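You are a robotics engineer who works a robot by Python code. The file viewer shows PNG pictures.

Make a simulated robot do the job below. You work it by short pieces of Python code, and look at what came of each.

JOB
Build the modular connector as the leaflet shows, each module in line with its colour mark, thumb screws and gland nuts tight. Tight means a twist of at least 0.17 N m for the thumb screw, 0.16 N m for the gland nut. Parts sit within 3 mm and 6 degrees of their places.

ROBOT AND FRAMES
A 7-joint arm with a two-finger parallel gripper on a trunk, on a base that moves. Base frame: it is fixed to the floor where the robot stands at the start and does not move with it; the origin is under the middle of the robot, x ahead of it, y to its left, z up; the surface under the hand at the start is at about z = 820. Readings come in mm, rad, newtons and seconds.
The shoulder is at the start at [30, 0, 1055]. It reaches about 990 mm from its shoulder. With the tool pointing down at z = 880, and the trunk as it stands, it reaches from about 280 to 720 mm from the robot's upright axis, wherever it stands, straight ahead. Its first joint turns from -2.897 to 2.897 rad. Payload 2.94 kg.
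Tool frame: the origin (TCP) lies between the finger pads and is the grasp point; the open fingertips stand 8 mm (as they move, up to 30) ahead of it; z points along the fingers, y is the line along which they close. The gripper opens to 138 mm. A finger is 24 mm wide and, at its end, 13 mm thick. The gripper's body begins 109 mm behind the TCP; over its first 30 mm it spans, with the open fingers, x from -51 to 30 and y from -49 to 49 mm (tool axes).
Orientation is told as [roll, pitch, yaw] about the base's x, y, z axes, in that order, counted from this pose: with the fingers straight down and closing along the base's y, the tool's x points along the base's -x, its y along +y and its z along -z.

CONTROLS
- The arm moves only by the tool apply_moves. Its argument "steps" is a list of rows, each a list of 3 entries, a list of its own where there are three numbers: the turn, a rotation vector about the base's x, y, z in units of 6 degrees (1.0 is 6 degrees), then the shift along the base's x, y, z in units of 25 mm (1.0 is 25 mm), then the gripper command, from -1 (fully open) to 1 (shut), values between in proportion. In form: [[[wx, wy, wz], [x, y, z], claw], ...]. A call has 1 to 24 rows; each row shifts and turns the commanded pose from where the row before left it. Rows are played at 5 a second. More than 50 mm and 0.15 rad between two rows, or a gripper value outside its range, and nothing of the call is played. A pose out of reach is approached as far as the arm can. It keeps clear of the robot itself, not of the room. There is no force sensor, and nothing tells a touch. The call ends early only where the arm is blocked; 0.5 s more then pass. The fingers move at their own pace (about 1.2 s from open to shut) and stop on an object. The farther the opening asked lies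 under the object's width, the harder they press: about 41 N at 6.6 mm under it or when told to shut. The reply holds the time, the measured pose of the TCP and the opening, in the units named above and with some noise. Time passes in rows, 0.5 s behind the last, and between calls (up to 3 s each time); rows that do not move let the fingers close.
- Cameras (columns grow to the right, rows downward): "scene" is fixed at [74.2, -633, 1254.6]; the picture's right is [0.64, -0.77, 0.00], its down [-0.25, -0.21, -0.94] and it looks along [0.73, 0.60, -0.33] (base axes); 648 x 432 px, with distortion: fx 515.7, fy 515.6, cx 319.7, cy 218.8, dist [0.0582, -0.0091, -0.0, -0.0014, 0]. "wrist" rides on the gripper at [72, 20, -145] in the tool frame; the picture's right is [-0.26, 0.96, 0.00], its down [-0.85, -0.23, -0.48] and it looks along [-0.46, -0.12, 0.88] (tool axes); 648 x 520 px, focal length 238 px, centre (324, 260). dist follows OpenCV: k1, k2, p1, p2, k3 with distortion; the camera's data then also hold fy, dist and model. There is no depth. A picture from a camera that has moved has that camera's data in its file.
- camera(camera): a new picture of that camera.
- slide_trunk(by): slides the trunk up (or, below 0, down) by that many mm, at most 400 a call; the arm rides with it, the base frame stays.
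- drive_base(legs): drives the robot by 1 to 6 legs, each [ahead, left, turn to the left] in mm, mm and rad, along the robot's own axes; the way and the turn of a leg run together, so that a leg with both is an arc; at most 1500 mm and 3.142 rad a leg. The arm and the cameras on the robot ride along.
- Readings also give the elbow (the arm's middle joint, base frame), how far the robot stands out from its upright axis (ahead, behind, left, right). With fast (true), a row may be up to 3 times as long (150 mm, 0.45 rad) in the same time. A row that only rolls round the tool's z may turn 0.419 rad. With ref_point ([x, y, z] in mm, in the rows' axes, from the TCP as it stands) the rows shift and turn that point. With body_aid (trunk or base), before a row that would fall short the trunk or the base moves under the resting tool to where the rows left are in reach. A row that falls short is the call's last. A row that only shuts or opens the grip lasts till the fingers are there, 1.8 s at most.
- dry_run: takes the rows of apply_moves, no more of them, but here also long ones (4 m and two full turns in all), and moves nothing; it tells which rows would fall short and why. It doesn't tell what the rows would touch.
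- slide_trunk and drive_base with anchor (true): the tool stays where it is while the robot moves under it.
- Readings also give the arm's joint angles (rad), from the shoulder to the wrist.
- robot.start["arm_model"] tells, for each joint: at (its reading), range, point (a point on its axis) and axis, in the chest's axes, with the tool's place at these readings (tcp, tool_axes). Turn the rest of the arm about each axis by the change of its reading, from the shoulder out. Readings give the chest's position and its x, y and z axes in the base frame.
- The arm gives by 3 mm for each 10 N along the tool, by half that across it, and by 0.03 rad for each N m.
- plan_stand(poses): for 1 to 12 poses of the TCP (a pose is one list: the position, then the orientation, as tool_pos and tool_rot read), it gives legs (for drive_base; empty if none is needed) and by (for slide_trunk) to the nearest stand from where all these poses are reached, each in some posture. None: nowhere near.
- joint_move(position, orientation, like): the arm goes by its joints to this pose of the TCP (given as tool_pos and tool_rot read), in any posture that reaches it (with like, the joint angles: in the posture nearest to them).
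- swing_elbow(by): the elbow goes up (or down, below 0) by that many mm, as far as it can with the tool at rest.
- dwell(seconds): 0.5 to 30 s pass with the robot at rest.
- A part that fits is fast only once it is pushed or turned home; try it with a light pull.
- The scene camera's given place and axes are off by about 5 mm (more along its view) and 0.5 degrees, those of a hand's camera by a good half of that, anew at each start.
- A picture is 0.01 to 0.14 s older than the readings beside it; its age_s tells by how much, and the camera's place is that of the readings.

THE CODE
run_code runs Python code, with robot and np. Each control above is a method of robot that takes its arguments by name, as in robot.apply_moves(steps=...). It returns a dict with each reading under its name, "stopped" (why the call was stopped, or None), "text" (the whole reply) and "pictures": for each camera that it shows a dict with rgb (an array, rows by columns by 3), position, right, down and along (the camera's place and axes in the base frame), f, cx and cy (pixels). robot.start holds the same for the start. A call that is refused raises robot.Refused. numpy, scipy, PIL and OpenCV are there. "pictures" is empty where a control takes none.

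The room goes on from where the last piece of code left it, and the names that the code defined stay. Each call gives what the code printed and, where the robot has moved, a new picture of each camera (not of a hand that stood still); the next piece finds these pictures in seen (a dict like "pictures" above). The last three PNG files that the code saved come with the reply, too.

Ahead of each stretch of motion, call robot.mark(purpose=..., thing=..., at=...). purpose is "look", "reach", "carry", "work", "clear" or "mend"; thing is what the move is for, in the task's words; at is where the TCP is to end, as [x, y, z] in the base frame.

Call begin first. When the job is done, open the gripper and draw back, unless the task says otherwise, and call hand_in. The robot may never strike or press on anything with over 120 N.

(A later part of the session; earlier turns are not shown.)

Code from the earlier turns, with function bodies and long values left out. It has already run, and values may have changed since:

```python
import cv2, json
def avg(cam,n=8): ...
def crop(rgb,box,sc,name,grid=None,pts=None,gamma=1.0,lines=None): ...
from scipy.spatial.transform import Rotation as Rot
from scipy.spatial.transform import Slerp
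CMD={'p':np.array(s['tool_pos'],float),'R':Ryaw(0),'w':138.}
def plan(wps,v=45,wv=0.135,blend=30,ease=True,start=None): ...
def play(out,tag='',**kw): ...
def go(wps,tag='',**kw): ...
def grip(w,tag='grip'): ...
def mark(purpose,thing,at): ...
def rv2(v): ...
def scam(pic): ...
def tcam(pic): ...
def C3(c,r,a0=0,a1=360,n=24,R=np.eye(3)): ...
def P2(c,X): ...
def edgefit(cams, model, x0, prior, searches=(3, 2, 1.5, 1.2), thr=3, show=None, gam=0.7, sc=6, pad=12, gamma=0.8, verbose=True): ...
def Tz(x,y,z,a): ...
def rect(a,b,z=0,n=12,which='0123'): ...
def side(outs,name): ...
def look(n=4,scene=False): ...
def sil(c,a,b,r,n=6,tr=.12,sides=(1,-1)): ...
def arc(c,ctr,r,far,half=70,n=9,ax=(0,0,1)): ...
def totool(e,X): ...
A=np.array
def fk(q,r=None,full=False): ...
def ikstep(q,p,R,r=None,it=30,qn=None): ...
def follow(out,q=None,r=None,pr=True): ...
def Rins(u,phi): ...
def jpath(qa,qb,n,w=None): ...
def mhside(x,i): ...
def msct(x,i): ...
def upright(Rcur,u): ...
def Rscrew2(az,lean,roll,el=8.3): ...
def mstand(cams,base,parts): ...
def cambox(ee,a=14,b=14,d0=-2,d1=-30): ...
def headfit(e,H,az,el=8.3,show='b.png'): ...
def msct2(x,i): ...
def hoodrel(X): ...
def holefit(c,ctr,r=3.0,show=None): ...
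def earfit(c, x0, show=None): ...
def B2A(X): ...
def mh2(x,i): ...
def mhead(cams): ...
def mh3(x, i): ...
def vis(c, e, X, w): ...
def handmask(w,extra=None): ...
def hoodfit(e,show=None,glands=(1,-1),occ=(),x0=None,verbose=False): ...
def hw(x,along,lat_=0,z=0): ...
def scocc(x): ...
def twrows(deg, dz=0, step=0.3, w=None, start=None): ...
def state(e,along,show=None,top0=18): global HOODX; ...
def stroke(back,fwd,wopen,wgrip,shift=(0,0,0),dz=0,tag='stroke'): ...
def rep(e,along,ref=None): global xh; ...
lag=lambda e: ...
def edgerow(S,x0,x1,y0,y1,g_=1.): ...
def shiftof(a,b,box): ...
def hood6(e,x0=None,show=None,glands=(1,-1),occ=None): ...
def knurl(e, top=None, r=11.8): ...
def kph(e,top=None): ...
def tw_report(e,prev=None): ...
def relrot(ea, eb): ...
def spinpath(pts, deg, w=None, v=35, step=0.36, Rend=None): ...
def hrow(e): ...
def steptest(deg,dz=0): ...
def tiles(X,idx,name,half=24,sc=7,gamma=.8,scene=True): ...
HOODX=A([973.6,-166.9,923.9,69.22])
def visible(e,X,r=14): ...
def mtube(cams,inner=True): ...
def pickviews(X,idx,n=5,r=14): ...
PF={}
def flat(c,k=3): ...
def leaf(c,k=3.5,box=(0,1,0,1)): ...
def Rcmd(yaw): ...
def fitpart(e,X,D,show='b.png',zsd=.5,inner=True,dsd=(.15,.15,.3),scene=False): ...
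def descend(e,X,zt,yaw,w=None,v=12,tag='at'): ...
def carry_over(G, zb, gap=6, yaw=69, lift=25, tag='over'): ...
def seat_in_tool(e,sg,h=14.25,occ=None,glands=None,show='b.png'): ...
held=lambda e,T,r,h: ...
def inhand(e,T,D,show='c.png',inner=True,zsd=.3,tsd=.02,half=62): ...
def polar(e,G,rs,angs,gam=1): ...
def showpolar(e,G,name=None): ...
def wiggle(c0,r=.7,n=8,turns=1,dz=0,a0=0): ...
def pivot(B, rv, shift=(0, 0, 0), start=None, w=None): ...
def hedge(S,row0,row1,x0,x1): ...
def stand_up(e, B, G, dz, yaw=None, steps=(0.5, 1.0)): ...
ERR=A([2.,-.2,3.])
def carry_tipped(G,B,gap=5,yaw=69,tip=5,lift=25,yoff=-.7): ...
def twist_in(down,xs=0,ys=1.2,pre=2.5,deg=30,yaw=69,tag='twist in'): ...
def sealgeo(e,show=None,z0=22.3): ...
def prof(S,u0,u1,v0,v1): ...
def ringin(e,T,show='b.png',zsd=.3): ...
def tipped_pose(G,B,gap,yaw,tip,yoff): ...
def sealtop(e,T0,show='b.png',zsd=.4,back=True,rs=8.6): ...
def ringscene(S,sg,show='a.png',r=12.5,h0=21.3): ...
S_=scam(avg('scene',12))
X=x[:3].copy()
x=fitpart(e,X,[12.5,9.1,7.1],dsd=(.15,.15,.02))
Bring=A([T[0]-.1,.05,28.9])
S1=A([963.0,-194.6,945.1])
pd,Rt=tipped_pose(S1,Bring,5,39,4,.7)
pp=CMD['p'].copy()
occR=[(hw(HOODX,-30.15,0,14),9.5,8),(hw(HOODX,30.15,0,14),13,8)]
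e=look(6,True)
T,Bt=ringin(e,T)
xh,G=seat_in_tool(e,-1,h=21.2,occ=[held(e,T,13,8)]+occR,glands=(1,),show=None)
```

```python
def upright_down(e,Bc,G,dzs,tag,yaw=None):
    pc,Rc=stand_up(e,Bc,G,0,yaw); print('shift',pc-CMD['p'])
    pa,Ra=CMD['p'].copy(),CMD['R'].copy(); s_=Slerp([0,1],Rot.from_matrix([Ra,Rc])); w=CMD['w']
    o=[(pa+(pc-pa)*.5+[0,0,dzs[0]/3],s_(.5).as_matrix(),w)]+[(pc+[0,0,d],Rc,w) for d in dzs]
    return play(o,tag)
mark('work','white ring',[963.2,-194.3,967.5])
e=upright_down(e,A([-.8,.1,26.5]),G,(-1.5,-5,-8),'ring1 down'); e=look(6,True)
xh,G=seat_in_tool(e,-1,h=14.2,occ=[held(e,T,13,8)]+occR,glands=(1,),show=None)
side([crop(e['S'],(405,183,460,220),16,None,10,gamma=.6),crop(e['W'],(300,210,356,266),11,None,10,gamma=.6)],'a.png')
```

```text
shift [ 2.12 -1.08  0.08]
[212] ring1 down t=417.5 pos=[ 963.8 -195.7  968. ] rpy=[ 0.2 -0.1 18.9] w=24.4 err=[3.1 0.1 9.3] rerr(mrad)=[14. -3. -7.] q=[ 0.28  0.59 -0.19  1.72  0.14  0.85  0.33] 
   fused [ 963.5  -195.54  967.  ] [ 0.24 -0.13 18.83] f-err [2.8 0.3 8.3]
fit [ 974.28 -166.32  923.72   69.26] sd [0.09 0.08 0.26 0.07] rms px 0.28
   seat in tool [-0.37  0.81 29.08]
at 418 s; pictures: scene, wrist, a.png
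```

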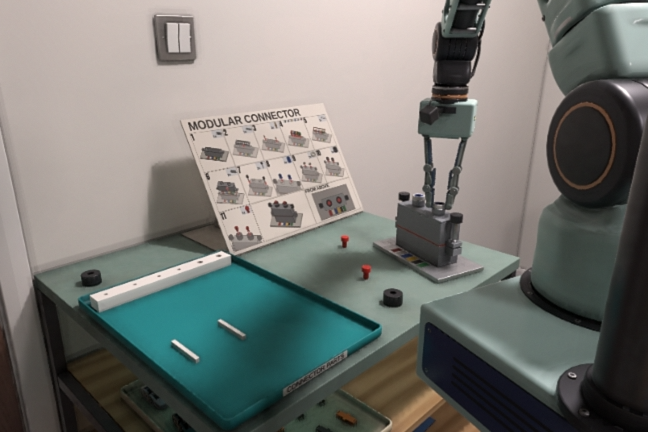

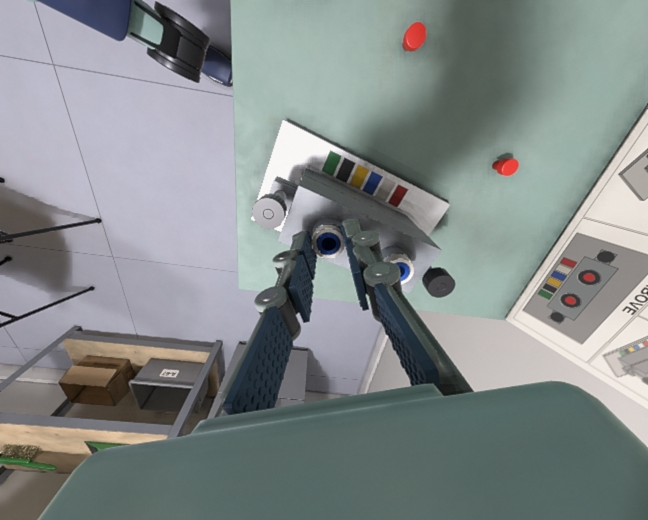

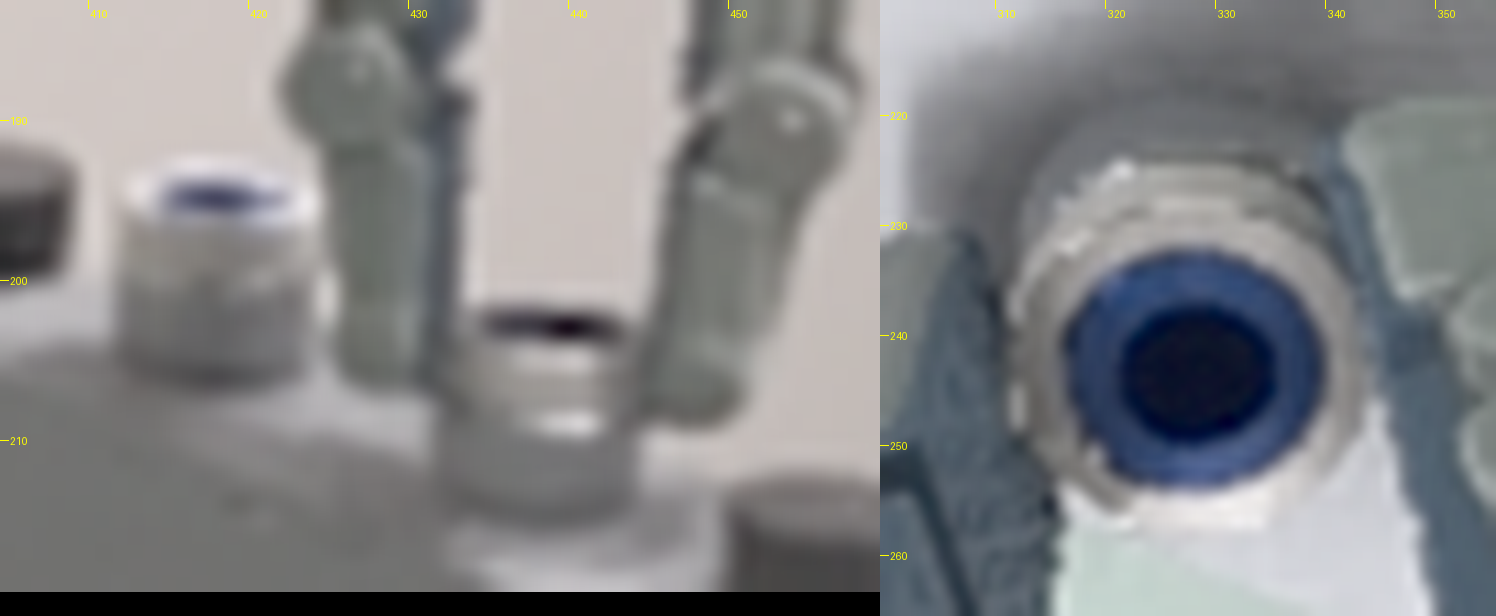

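```python
NUT=[16.2,5.3,19.]
pp=CMD['p'].copy(); R_=CMD['R'].copy()
mark('clear','white ring',[963,-195,990])
q=pp+[0.5,0,4.8]
play([(q,R_,18.5),(q,R_,32)],'rel ring1')
X=PF['nut1'][:3]; tgt=A([X[0],X[1],882])-ERR
mark('reach','gland nut',tgt+ERR)
wps=[(q+[-1,0,22],Rcmd(24),32,22),([895,-203,985],Rcmd(55),36),([tgt[0]+25,tgt[1]+3,935],Rcmd(92),41),(tgt+[0,0,18],Rcmd(110),42),(tgt,Rcmd(115),42,22)]
out=plan(wps,wv=.145); print(len(out)); Q=follow(out,pr=False); print(Q[-1].round(2))
e=play(out,'above nut1')
e=look(6,True); x=fitpart(e,X,NUT); print(totool(e,x[:3]))
side([crop(e['S'],(395,180,465,225),14,None,10,gamma=.8)],'a.png')
```

```text
[213] rel ring1 t=418.2 pos=[ 962.5 -195.5  966.6] rpy=[ 0.2 -0.1 18.9] w=31.6 err=[1.3 0.3 3.1] rerr(mrad)=[14. -3. -7.] q=[ 0.28  0.59 -0.19  1.72  0.14  0.84  0.33] 
14
[ 0.24  0.52  0.17  2.23 -0.22  0.41 -0.71  0.  ]
[214] above nut1 t=421.4 pos=[ 768.3 -218.9  882.9] rpy=[  0.3  -0.1 114.7] w=41.7 err=[ 1.6 -0.1  3.9] rerr(mrad)=[ 3.  8. -9.] q=[ 0.26  0.51  0.17  2.23 -0.2   0.42 -0.73] 
   fused [ 769.26 -218.88  882.34] [  0.32  -0.1  114.74] f-err [ 2.6 -0.1  3.3]
fit [ 768.19 -219.5   839.66   16.42    5.42   18.95] sd [0.08 0.22 0.52 0.08 0.09 0.28] rms px 0.36
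[ 0.18  1.   42.69]
at 421 s; pictures: scene, wrist, b.png, a.png
```

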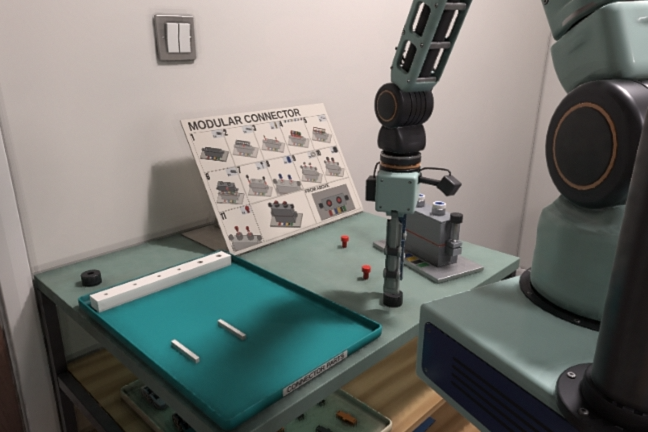

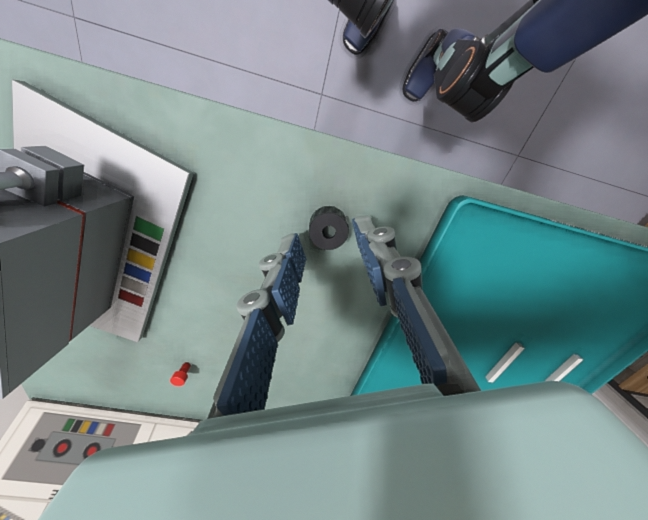

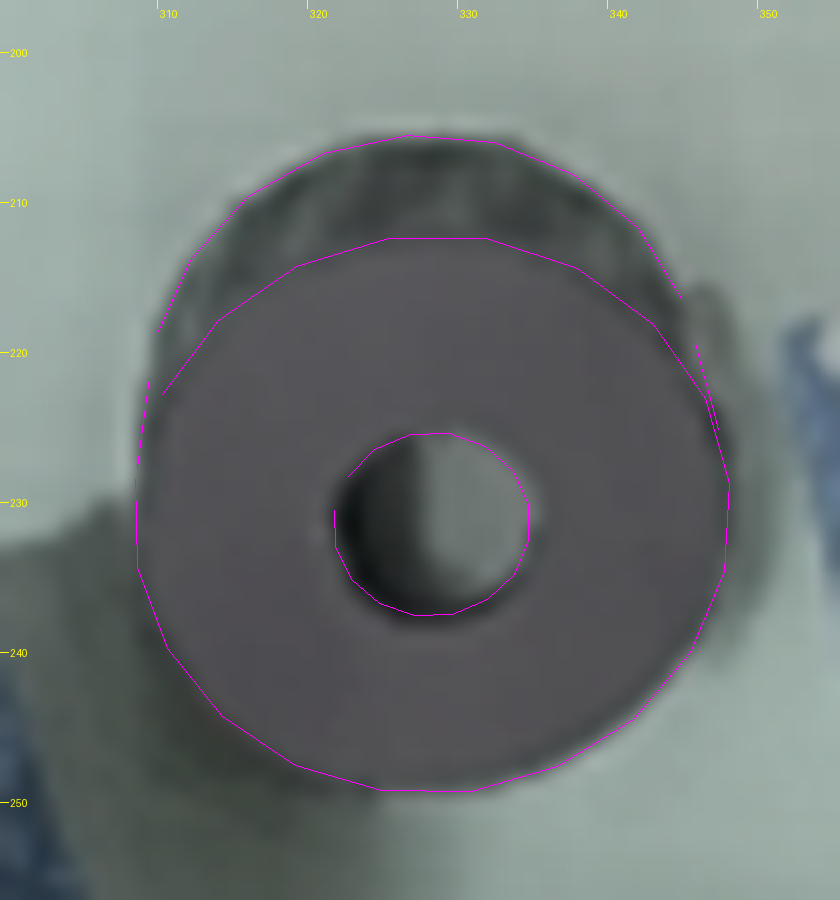

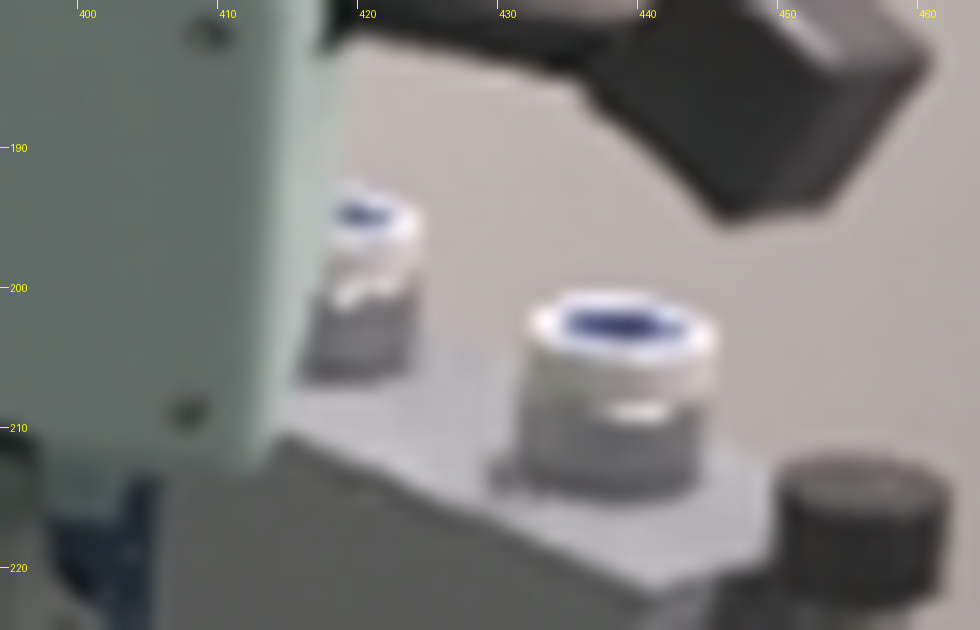

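```python
X=x[:3].copy(); mark('reach','gland nut',X+[0,0,18.5])
e=descend(e,X,18.5,118,w=39)
e=look(6); x=fitpart(e,X,[16.35,5.4,19.],dsd=(.1,.1,.1)); print(totool(e,x[:3]))
```

```text
[215] at t=422.6 pos=[ 767.  -219.3  859. ] rpy=[  0.   -0.2 118. ] w=39.2 err=[1.4 0.1 4.2] rerr(mrad)=[ 5. 11. -8.] q=[ 0.24  0.57  0.16  2.23 -0.24  0.35 -0.74] 
   fused [ 768.03 -219.35  859.09] [  0.05  -0.2  118.03] f-err [2.4 0.  4.3]
fit [ 768.57 -218.9   839.87   16.38    5.49   19.02] sd [0.1  0.23 0.5  0.07 0.08 0.1 ] rms px 0.37
[-0.08 -0.71 19.21]
at 423 s; pictures: scene, wrist, b.png
```

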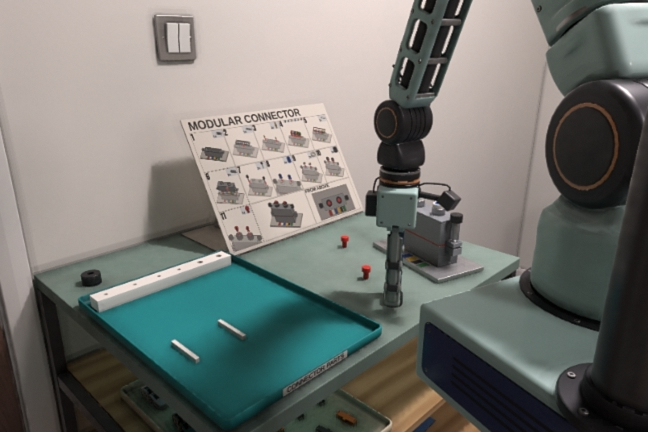

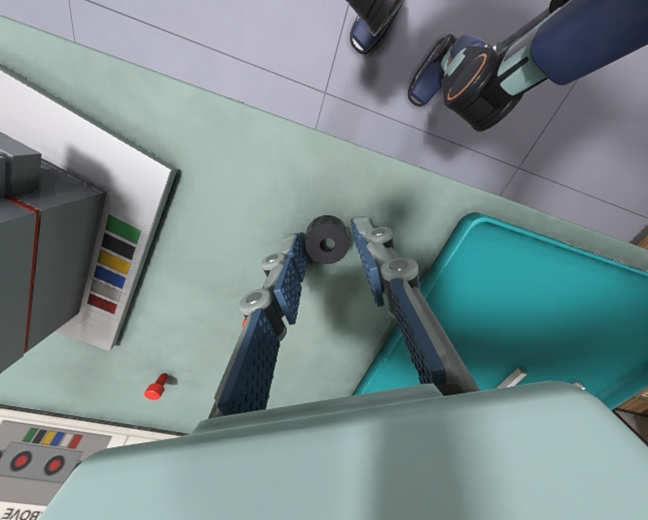

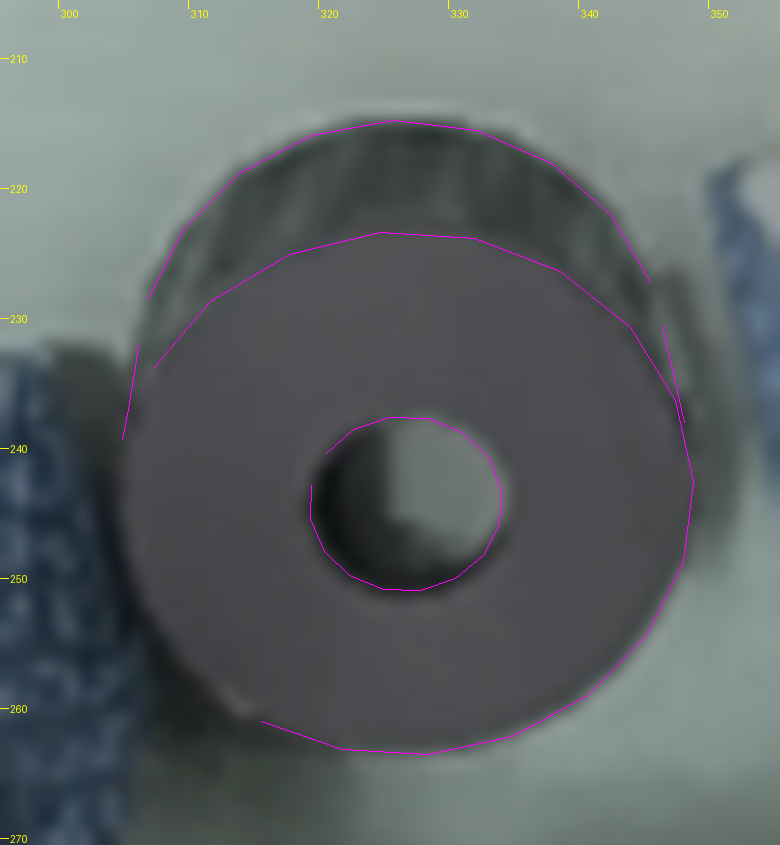

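```python
e=grip(25,'grip nut1'); e=look(6)
NUT=[16.38,5.45,19.]
T,Bt=inhand(e,[-.08,0,19.2],NUT,show='c.png',half=50)
side([crop(e['W'],(296,206,358,270),14,None,10,gamma=.5)],'a.png')
Bn=A([T[0],0,T[2]+19]); S1=A([963.2,-194.6,945.2])
pd,Rt=tipped_pose(S1,Bn,5,205,3,.6); pp=CMD['p'].copy()
wps=[(pp+[0,0,25],Rcmd(121),None,22),(pp+[45,8,118],Rcmd(150),None),([900,-200,1003],Rcmd(188),None),(pd+[-4,0,7],Rt,None,30),(pd,None,None,10)]
out=plan(wps,wv=.145); print(len(out)); Q=follow(out,pr=False); print(Q[-1].round(2))
```

```text
[216] grip nut1 t=423.7 pos=[ 767.2 -219.7  859. ] rpy=[  0.   -0.2 118. ] w=33.7 err=[ 1.6 -0.3  4.2] rerr(mrad)=[ 5. 11. -8.] q=[ 0.24  0.57  0.16  2.23 -0.24  0.35 -0.74] 
   fused [ 768.25 -219.75  859.09] [  0.04  -0.2  118.04] f-err [ 2.7 -0.4  4.3]
fit [-1.07  0.1  19.06  0.01] sd [0.14 0.08 0.29 0.01] rms px 0.33
   top [-1.07  0.1  19.06] bottom [-0.88  0.1  38.05] tilt 0.58
14
[ 0.89  0.62  0.6   1.73 -0.37  0.9  -2.54  0.  ]
at 424 s; pictures: scene, wrist, c.png, a.png
```

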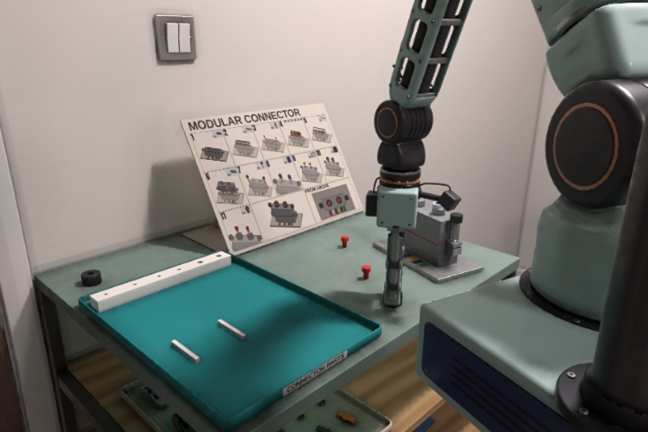

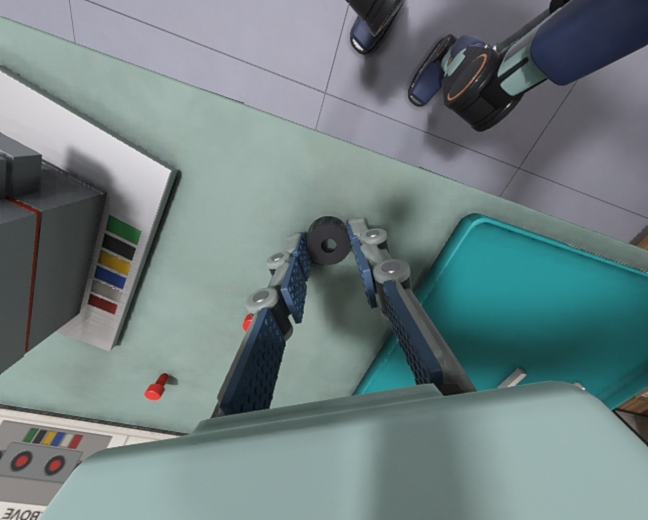

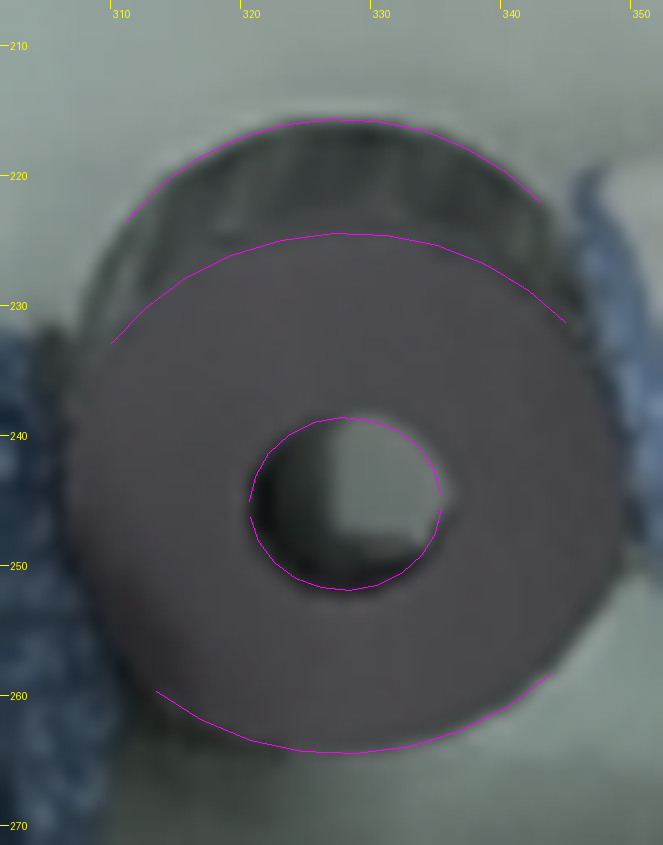

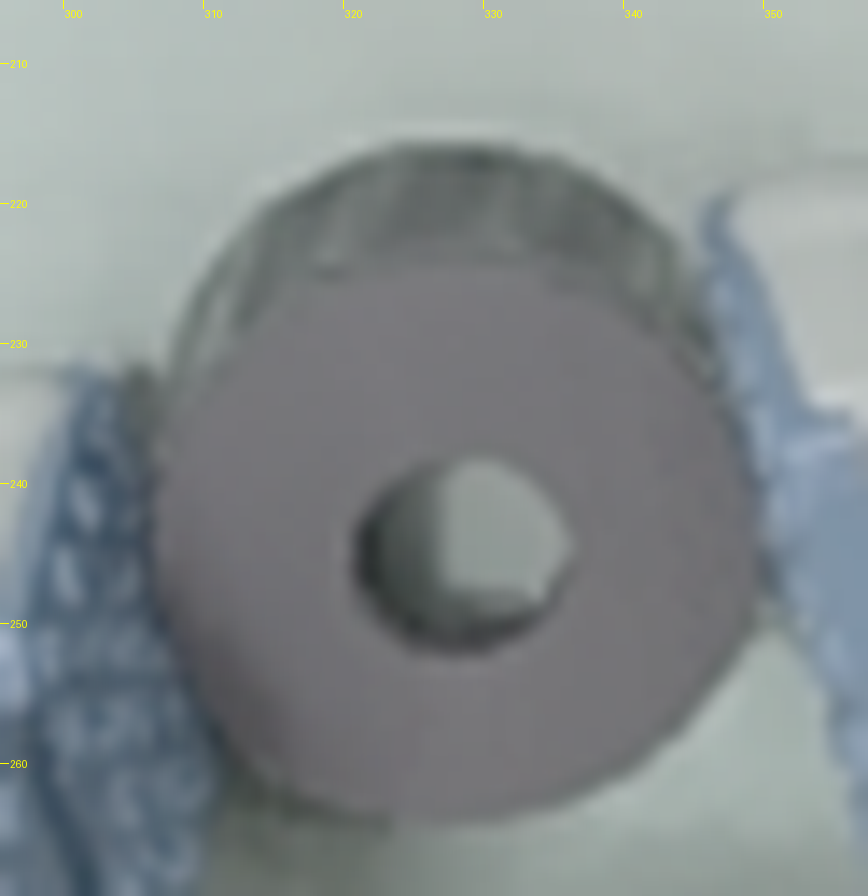

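```python
mark('carry','gland nut',pd+ERR)
e=play(out,'nut over G1')
e=look(6,True); T,Bt=inhand(e,T,NUT,show='c.png',half=50)
occR=[(hw(HOODX,-30.15,0,14),13,8),(hw(HOODX,30.15,0,14),13,8)]
xh,G=seat_in_tool(e,-1,h=21.3,occ=[held(e,T,17,20)]+occR,glands=(1,),show='b.png')
side([crop(e['S'],(415,175,462,220),16,None,10,gamma=.6),crop(e['W'],(296,196,358,270),10,None,10,gamma=.6)],'a.png')
```

```text
[217] nut over G1 t=426.8 pos=[ 964.8 -197.4  988.3] rpy=[  -2.5   -0.1 -155.3] w=33.7 err=[ 1.5 -1.1  3.1] rerr(mrad)=[ -6.   1. -10.] q=[ 0.9   0.62  0.61  1.71 -0.38  0.92 -2.52] 
   fused [ 965.26 -196.36  987.41] [  -2.45   -0.07 -155.24] f-err [ 2.  -0.1  2.2]
fit [-1.31  0.09 19.96  0.02] sd [0.24 0.1  0.54 0.01] rms px 0.47
   top [-1.31  0.09 19.96] bottom [-0.84  0.09 38.95] tilt 1.42
fit [ 972.9  -168.47  924.77   69.27] sd [0.07 0.16 0.35 0.08] rms px 0.25
   seat in tool [-2.83  0.78 41.35]
at 427 s; pictures: scene, wrist, c.png, b.png, a.png
```

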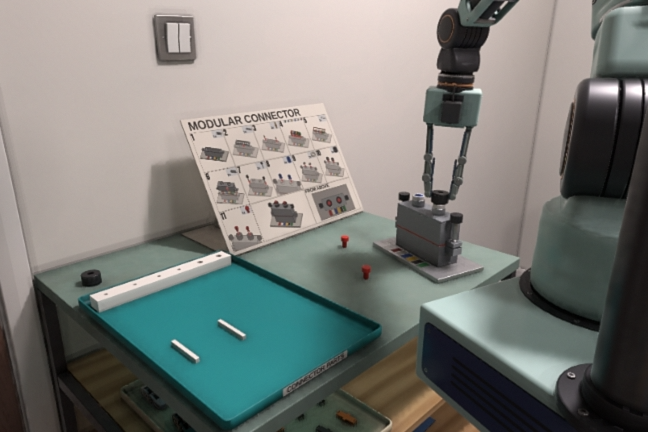

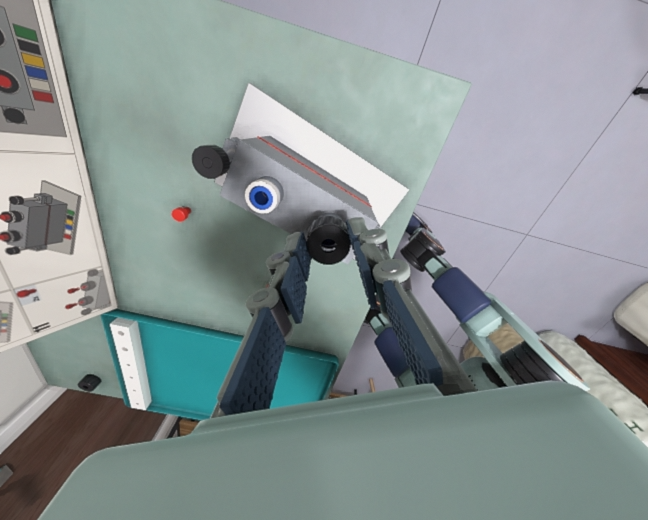

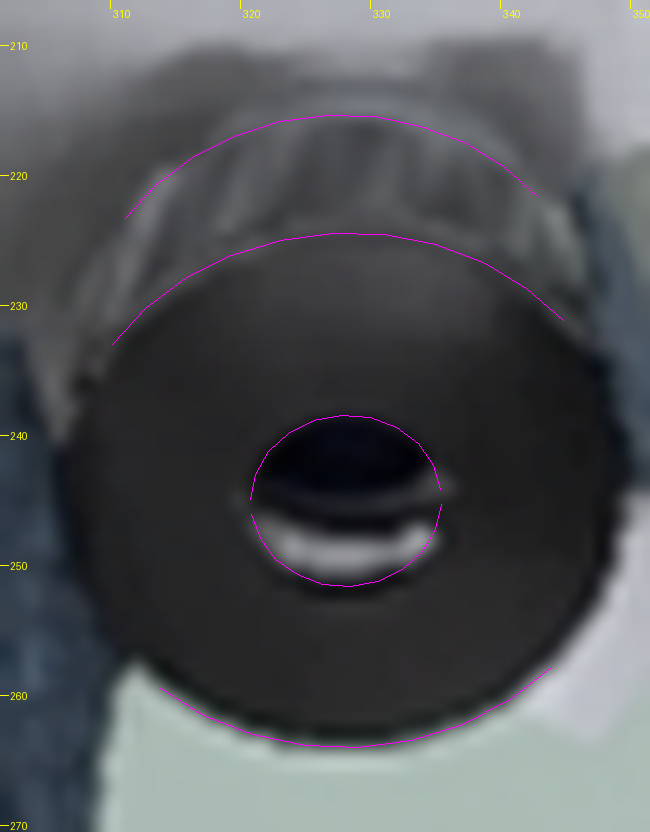

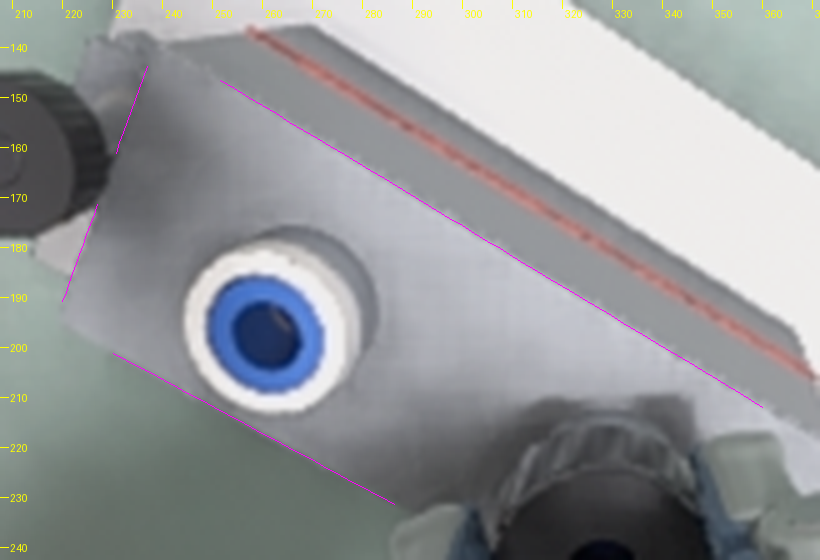

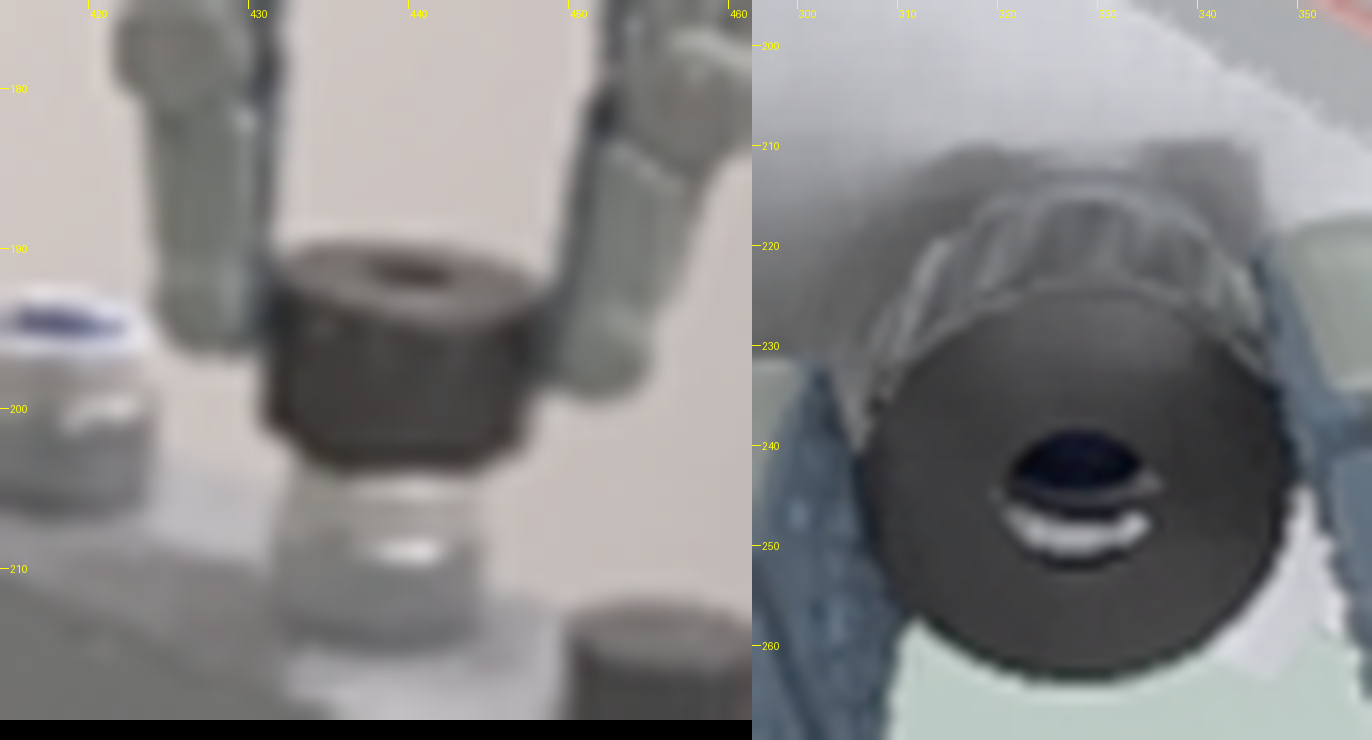

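```python
def hoodfit2(e,extra,occ,show=None,x0=None,zsd=.7,verbose=True):
    # hood's top edges plus circles: extra=[(along,height,radius),...]; occ hides the edges only
    c=e['c']; x0=HOODX if x0 is None else x0; T0=Tz(*x0)
    L=rect(66.26,25,n=24); nE=len(L)
    for a_,h_,r_ in extra: L+=[C3([a_,0,h_],r_,n=28)]
    m=handmask(e['w']); m2=np.zeros_like(m)
    for ctr,r,h in occ:
        V=np.vstack([C3(ctr,r),C3(A(ctr)+[0,0,h],r)]); cv2.fillConvexPoly(m2,cv2.convexHull(P2(c,V).round().astype(np.int32)),1)
    K=[]
    for j,l in enumerate(L):
        U=P2(c,T0(l)); u=np.clip(U[:,0].round().astype(int),0,647); v=np.clip(U[:,1].round().astype(int),0,519)
        ok=(m[v,u]==0)&(U[:,0]>4)&(U[:,0]<643)&(U[:,1]>4)
        if j<nE: ok&=(m2[v,u]==0)
        idx=np.where(ok)[0]
        for seg in np.split(idx,np.where(np.diff(idx)>1)[0]+1):
            if len(seg)>=3: K.append(l[seg])
    return edgefit([c],lambda x,i:[Tz(*x)(l) for l in K],x0,[2,2,zsd,.3],show=show,sc=4,verbose=verbose)
oc=scocc(HOODX)+[held(e,T,17.5,20),(hw(HOODX,30.15,0,0),13.5,22),(hw(HOODX,-30.15,0,0),13.5,22)]
xh=hoodfit2(e,[(30.15,21.3,9.1),(30.15,21.3,12.5),(30.15,21.2,5.25)],oc,'b.png'); G=hw(xh,-30.15,0,21.3); print(totool(e,G))
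ct=tcam(e['W']); u=e['fR'].T@A([0,0,-1.]); g0=totool(e,G)
xx=edgefit([ct],lambda x,i:[arc(ct,A(x),9.1,True,25,9,ax=u),arc(ct,A(x)+u*21.3,12.8,False,25,9,ax=u)],g0,[2,1.5,.1],show='c.png',sc=8,searches=(2,1.5,1.2))
S_=e['S']; g=hw(HOODX,-30.15,0,0); rt=S_['right']; un=-e['fR'][:,2]; Bw=e['fp']+e['fR']@A([-1,.1,38.1])
xs_=edgefit([S_],lambda x,i:sil(S_,g+rt*x[0]+[0,0,2],g+rt*x[0]+[0,0,13],12.8,5)+sil(S_,Bw+rt*x[1]+un*1,Bw+rt*x[1]+un*7,16.4,4),[0,0],[3,3],searches=(2,1.5,1.2),show='a.png',sc=10)
print('nut minus gland along scene right',((Bw-g)@rt+xs_[1]-xs_[0]).round(2),'scene right in tool',(rt@e['fR']).round(2))
```

```text
fit [ 973.14 -167.64  924.69   69.37] sd [0.07 0.08 0.29 0.08] rms px 0.31
[-2.23  0.17 41.45]
fit [-2.14  0.46 41.49] sd [0.15 0.32 0.11] rms px 0.33
fit [ 0.03 -0.21] sd [0.22 0.29] rms px 0.22
nut minus gland along scene right 0.54 scene right in tool [ 0.26  0.96 -0.04]
at 427 s; pictures: b.png, c.png, a.png
```

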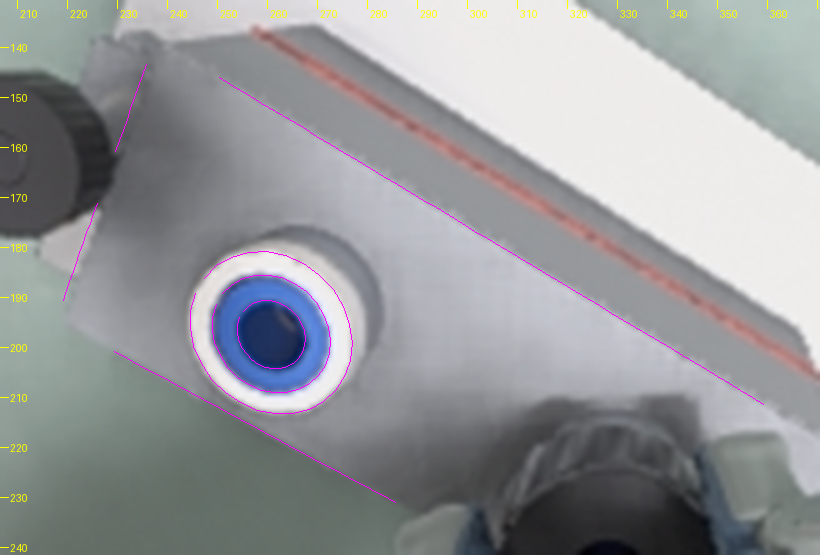

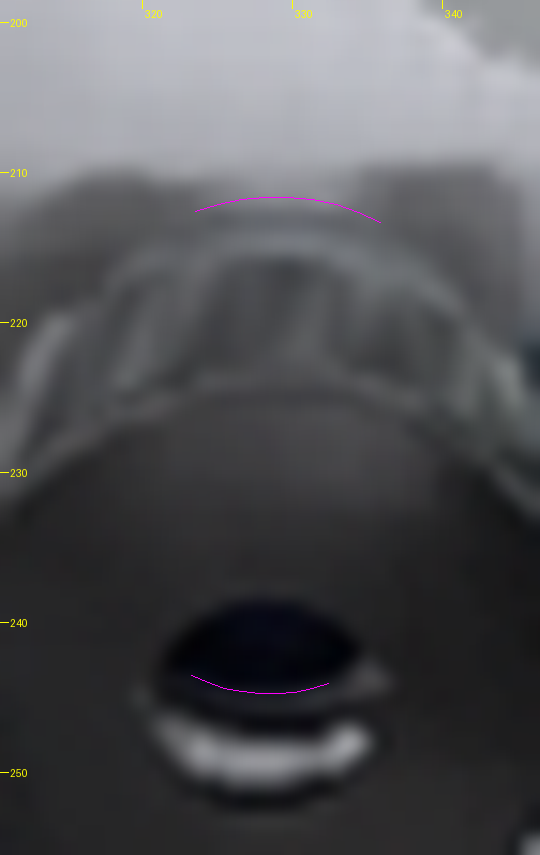

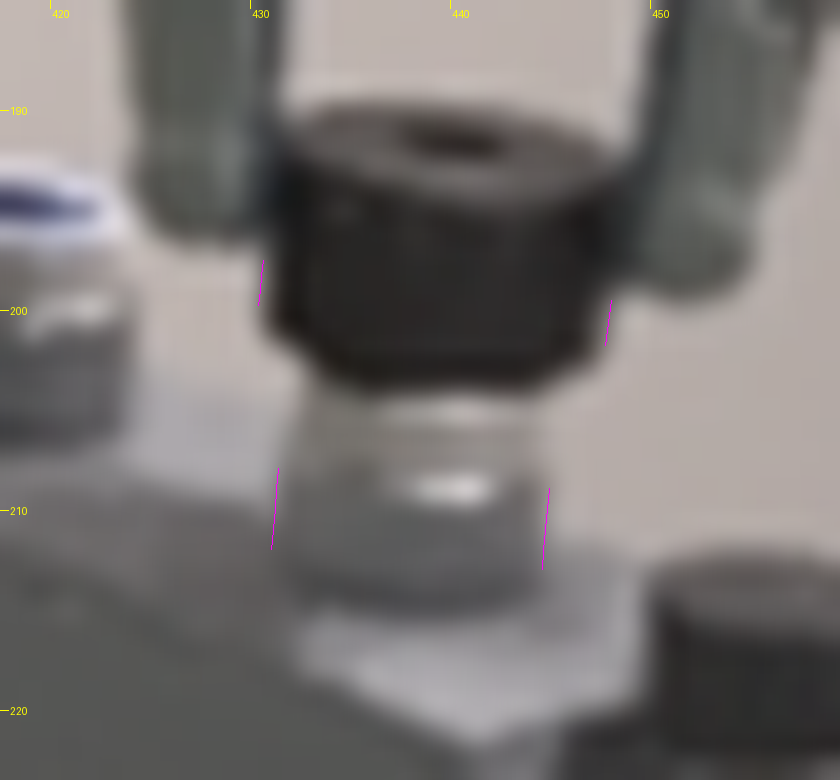

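```python
mark('carry','gland nut',[963,-195,979])
e=twist_in(4.6,xs=-1.2,ys=-.4,pre=2.4,deg=15,yaw=205,tag='nut1 twist')
def nutlook(sg,other,n=6,show='a.png'):
    global T
    e=look(n,True); T,Bt=inhand(e,T,NUT,show='c.png',half=50)
    oc=scocc(HOODX)+[held(e,T,17.5,20),(hw(HOODX,-sg*30.15,0,0),other[0][2]+1,other[0][1]+1),(hw(HOODX,sg*30.15,0,0),13.5,22)]
    xh=hoodfit2(e,other,oc,'b.png'); G=hw(xh,sg*30.15,0,0); Tw=e['fp']+e['fR']@T
    print('   gland foot in tool',totool(e,G).round(2),'nut top over hood',(Tw-G).round(2))
    if show: side([crop(e['S'],(415,180,462,222) if sg<0 else (395,172,442,214),16,None,10,gamma=.6)],show)
    return e,G,Tw
OTH=[(30.15,21.3,12.5),(30.15,21.3,9.1),(30.15,21.2,5.25)]
e,G,Tw=nutlook(-1,OTH)
```

```text
[218] nut1 twist t=428.7 pos=[ 964.5 -197.8  982. ] rpy=[  -2.2   -0.9 -170.1] w=33.7 err=[ 2.5 -1.4  4.3] rerr(mrad)=[-10.   2.  -6.] q=[ 0.85  0.61  0.55  1.72 -0.34  0.9  -2.3 ] 
   fused [ 964.67 -196.74  981.35] [  -2.16   -0.88 -170.09] f-err [ 2.7 -0.3  3.6]
fit [-1.7  -0.04 20.12  0.04] sd [0.15 0.08 0.31 0.01] rms px 0.36
   top [-1.7  -0.04 20.12] bottom [-0.86 -0.04 39.1 ] tilt 2.53
fit [ 973.53 -166.83  925.24   69.33] sd [0.07 0.09 0.23 0.07] rms px 0.29
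   gland foot in tool [-0.61  0.14 56.16] nut top over hood [-0.33 -1.25 36.04]
at 429 s; pictures: scene, wrist, c.png, b.png, a.png
```

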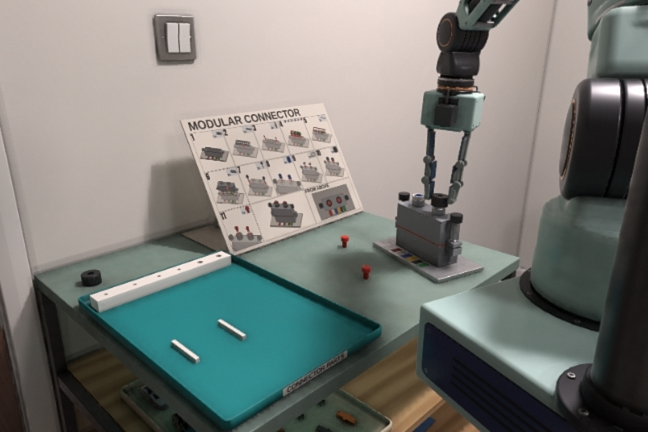

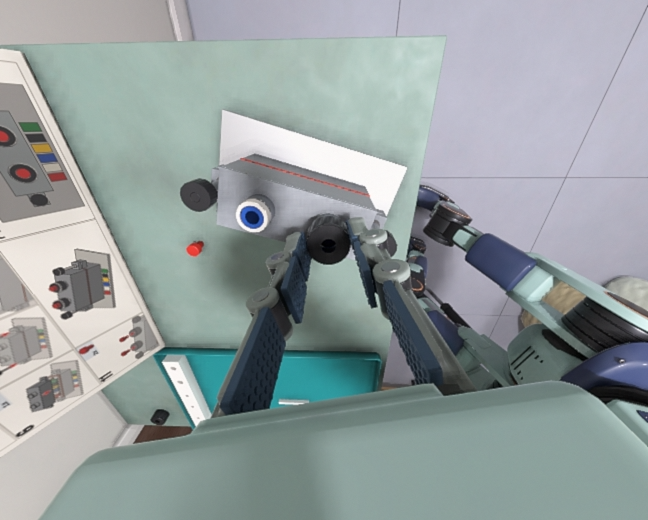

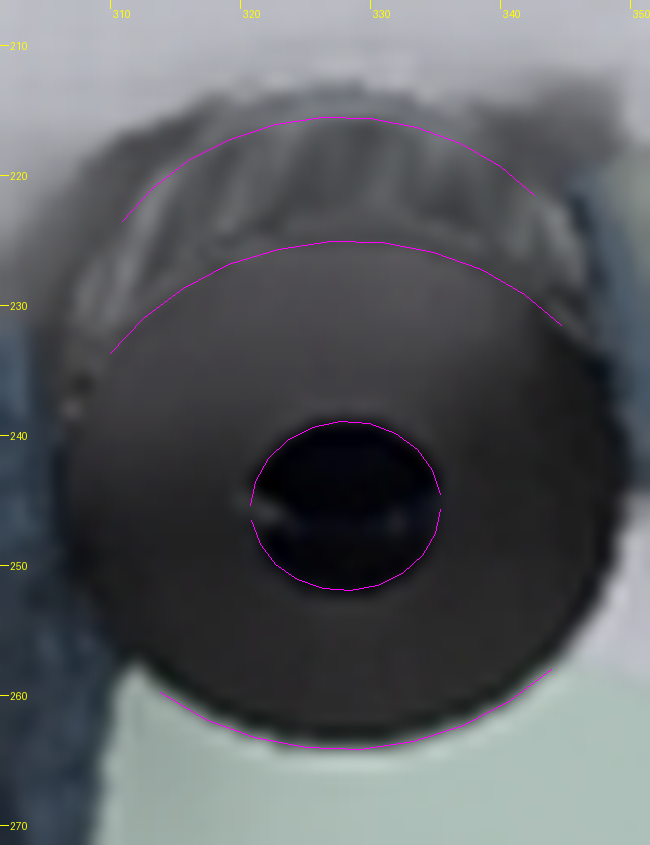

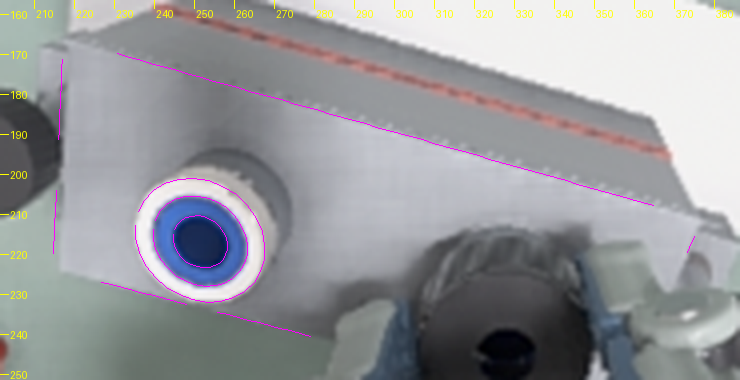

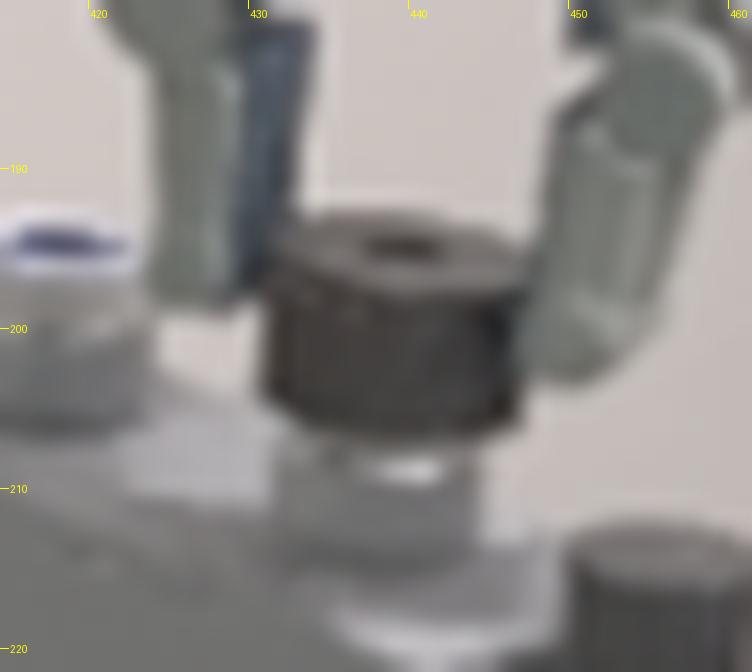

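```python
def turn_rows(deg,dz,ex,step=.146,start=None,w=None,ease=True):
    # clockwise about the vertical through the tool point (ex,0,*), going down by dz
    st=start or CMD; a=np.radians(deg); n=max(1,int(np.ceil(abs(a)/step))); wts=np.ones(n)
    if ease and n>=4: wts=np.ones(n+1); wts[0]=wts[-1]=.5
    s=np.cumsum(wts)/wts.sum(); z=st['R'][:,2]; c_=st['p']+st['R']@A([ex,0,0]); o=[]
    for k in s:
        R=rv2(z*a*k)@st['R']; o.append((c_-R@A([ex,0,0])+z*dz*k,R,st['w'] if w is None else w))
    return o
mark('work','gland nut',[963.5,-195,974])
pc,Rc=stand_up(e,A([-1.0,0,37.]),G,0); print(pc-CMD['p'])
o=[(pc+[0,0,-1],Rc,25)]; o+=turn_rows(24,5,-1.1,start=dict(p=o[0][0],R=Rc,w=25))
e=play(o,'nut1 down'); e,G,Tw=nutlook(-1,OTH)
```

```text
[-0.8   1.87  0.05]
[219] nut1 down t=429.8 pos=[ 963.1 -195.4  975.8] rpy=[  0.   -0.2 166. ] w=33.7 err=[ 1.9 -0.4  4. ] rerr(mrad)=[-9.  5. -5.] q=[ 0.74  0.61  0.43  1.71 -0.3   0.89 -1.89] 
   fused [ 963.66 -194.32  975.13] [ -0.09  -0.17 165.98] f-err [2.5 0.7 3.4]
fit [-1.38 -0.01 20.07  0.02] sd [0.14 0.08 0.27 0.01] rms px 0.46
   top [-1.38 -0.01 20.07] bottom [-1.09 -0.01 39.07] tilt 0.86
fit [ 973.42 -166.21  926.17   69.28] sd [0.05 0.08 0.16 0.07] rms px 0.28
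   gland foot in tool [-0.72  0.39 48.96] nut top over hood [-0.48  0.48 28.9 ]
at 430 s; pictures: scene, wrist, c.png, b.png, a.png
```

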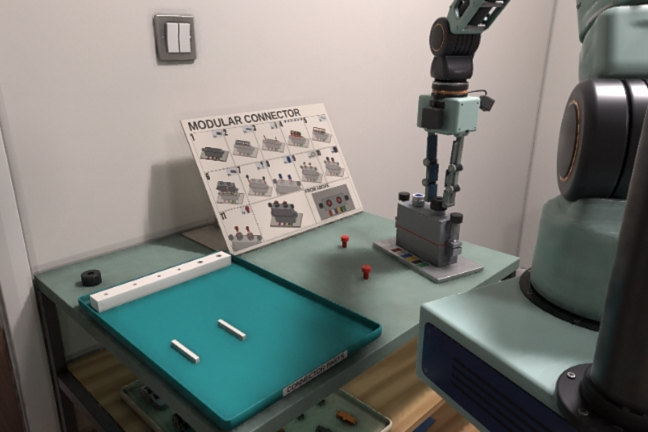

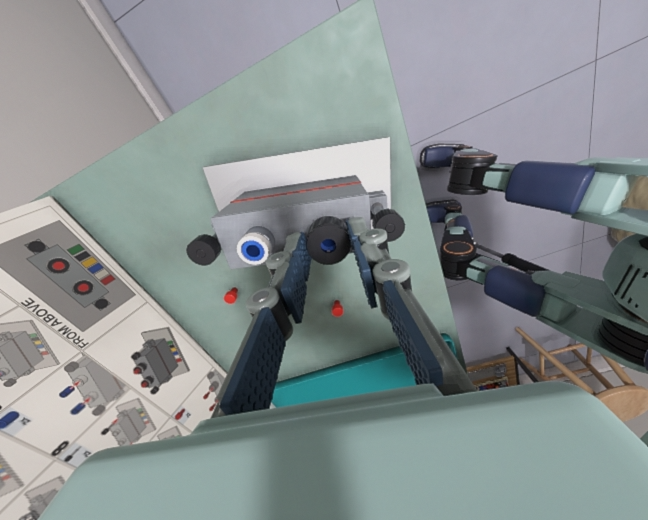

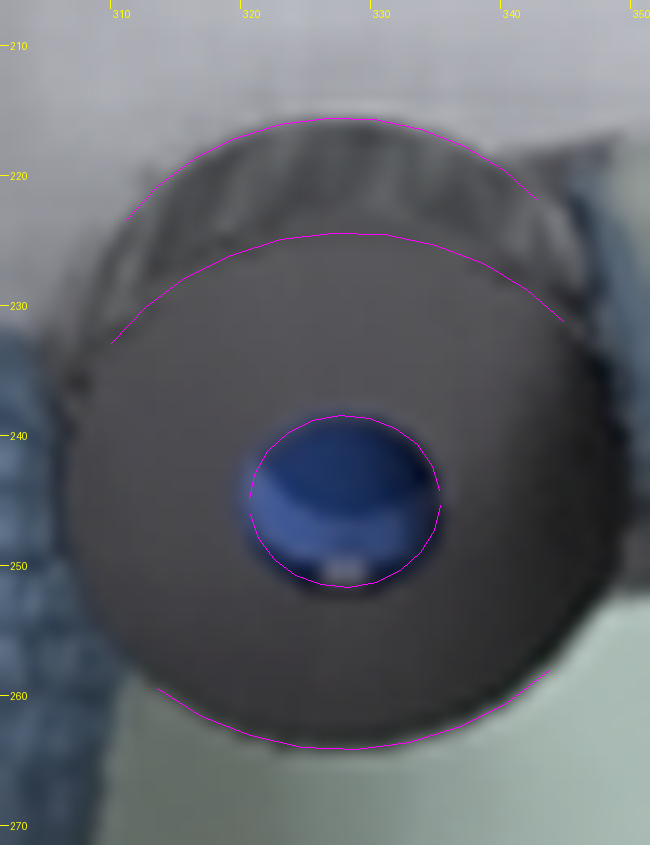

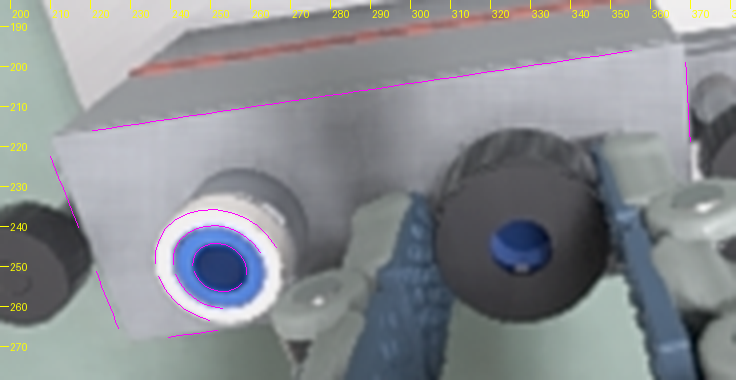

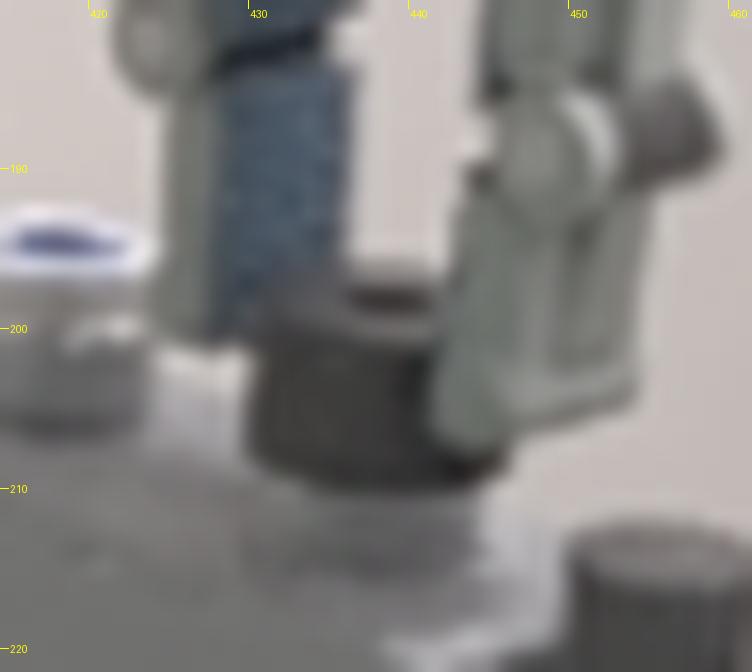

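```python
mark('work','gland nut',[963.5,-195,970])
e=play(turn_rows(24,5.5,-1.1),'nut1 down2'); e,G,Tw=nutlook(-1,OTH)
```

```text
[220] nut1 down2 t=430.8 pos=[ 963.6 -196.4  974.3] rpy=[ -0.1  -0.6 141.8] w=33.7 err=[ 2.6 -1.1  8. ] rerr(mrad)=[-2.  9. -8.] q=[ 0.67  0.59  0.33  1.71 -0.23  0.88 -1.53] 
   fused [ 963.66 -195.92  973.87] [ -0.07  -0.57 141.78] f-err [ 2.6 -0.6  7.6]
fit [-1.69  0.15 19.88  0.04] sd [0.14 0.09 0.3  0.01] rms px 0.38
   top [-1.69  0.15 19.88] bottom [-0.98  0.15 38.87] tilt 2.14
fit [ 973.26 -167.01  924.15   69.2 ] sd [0.05 0.12 0.23 0.07] rms px 0.24
   gland foot in tool [-0.82  0.18 49.73] nut top over hood [-0.45  0.35 29.85]
at 431 s; pictures: scene, wrist, c.png, b.png, a.png
```

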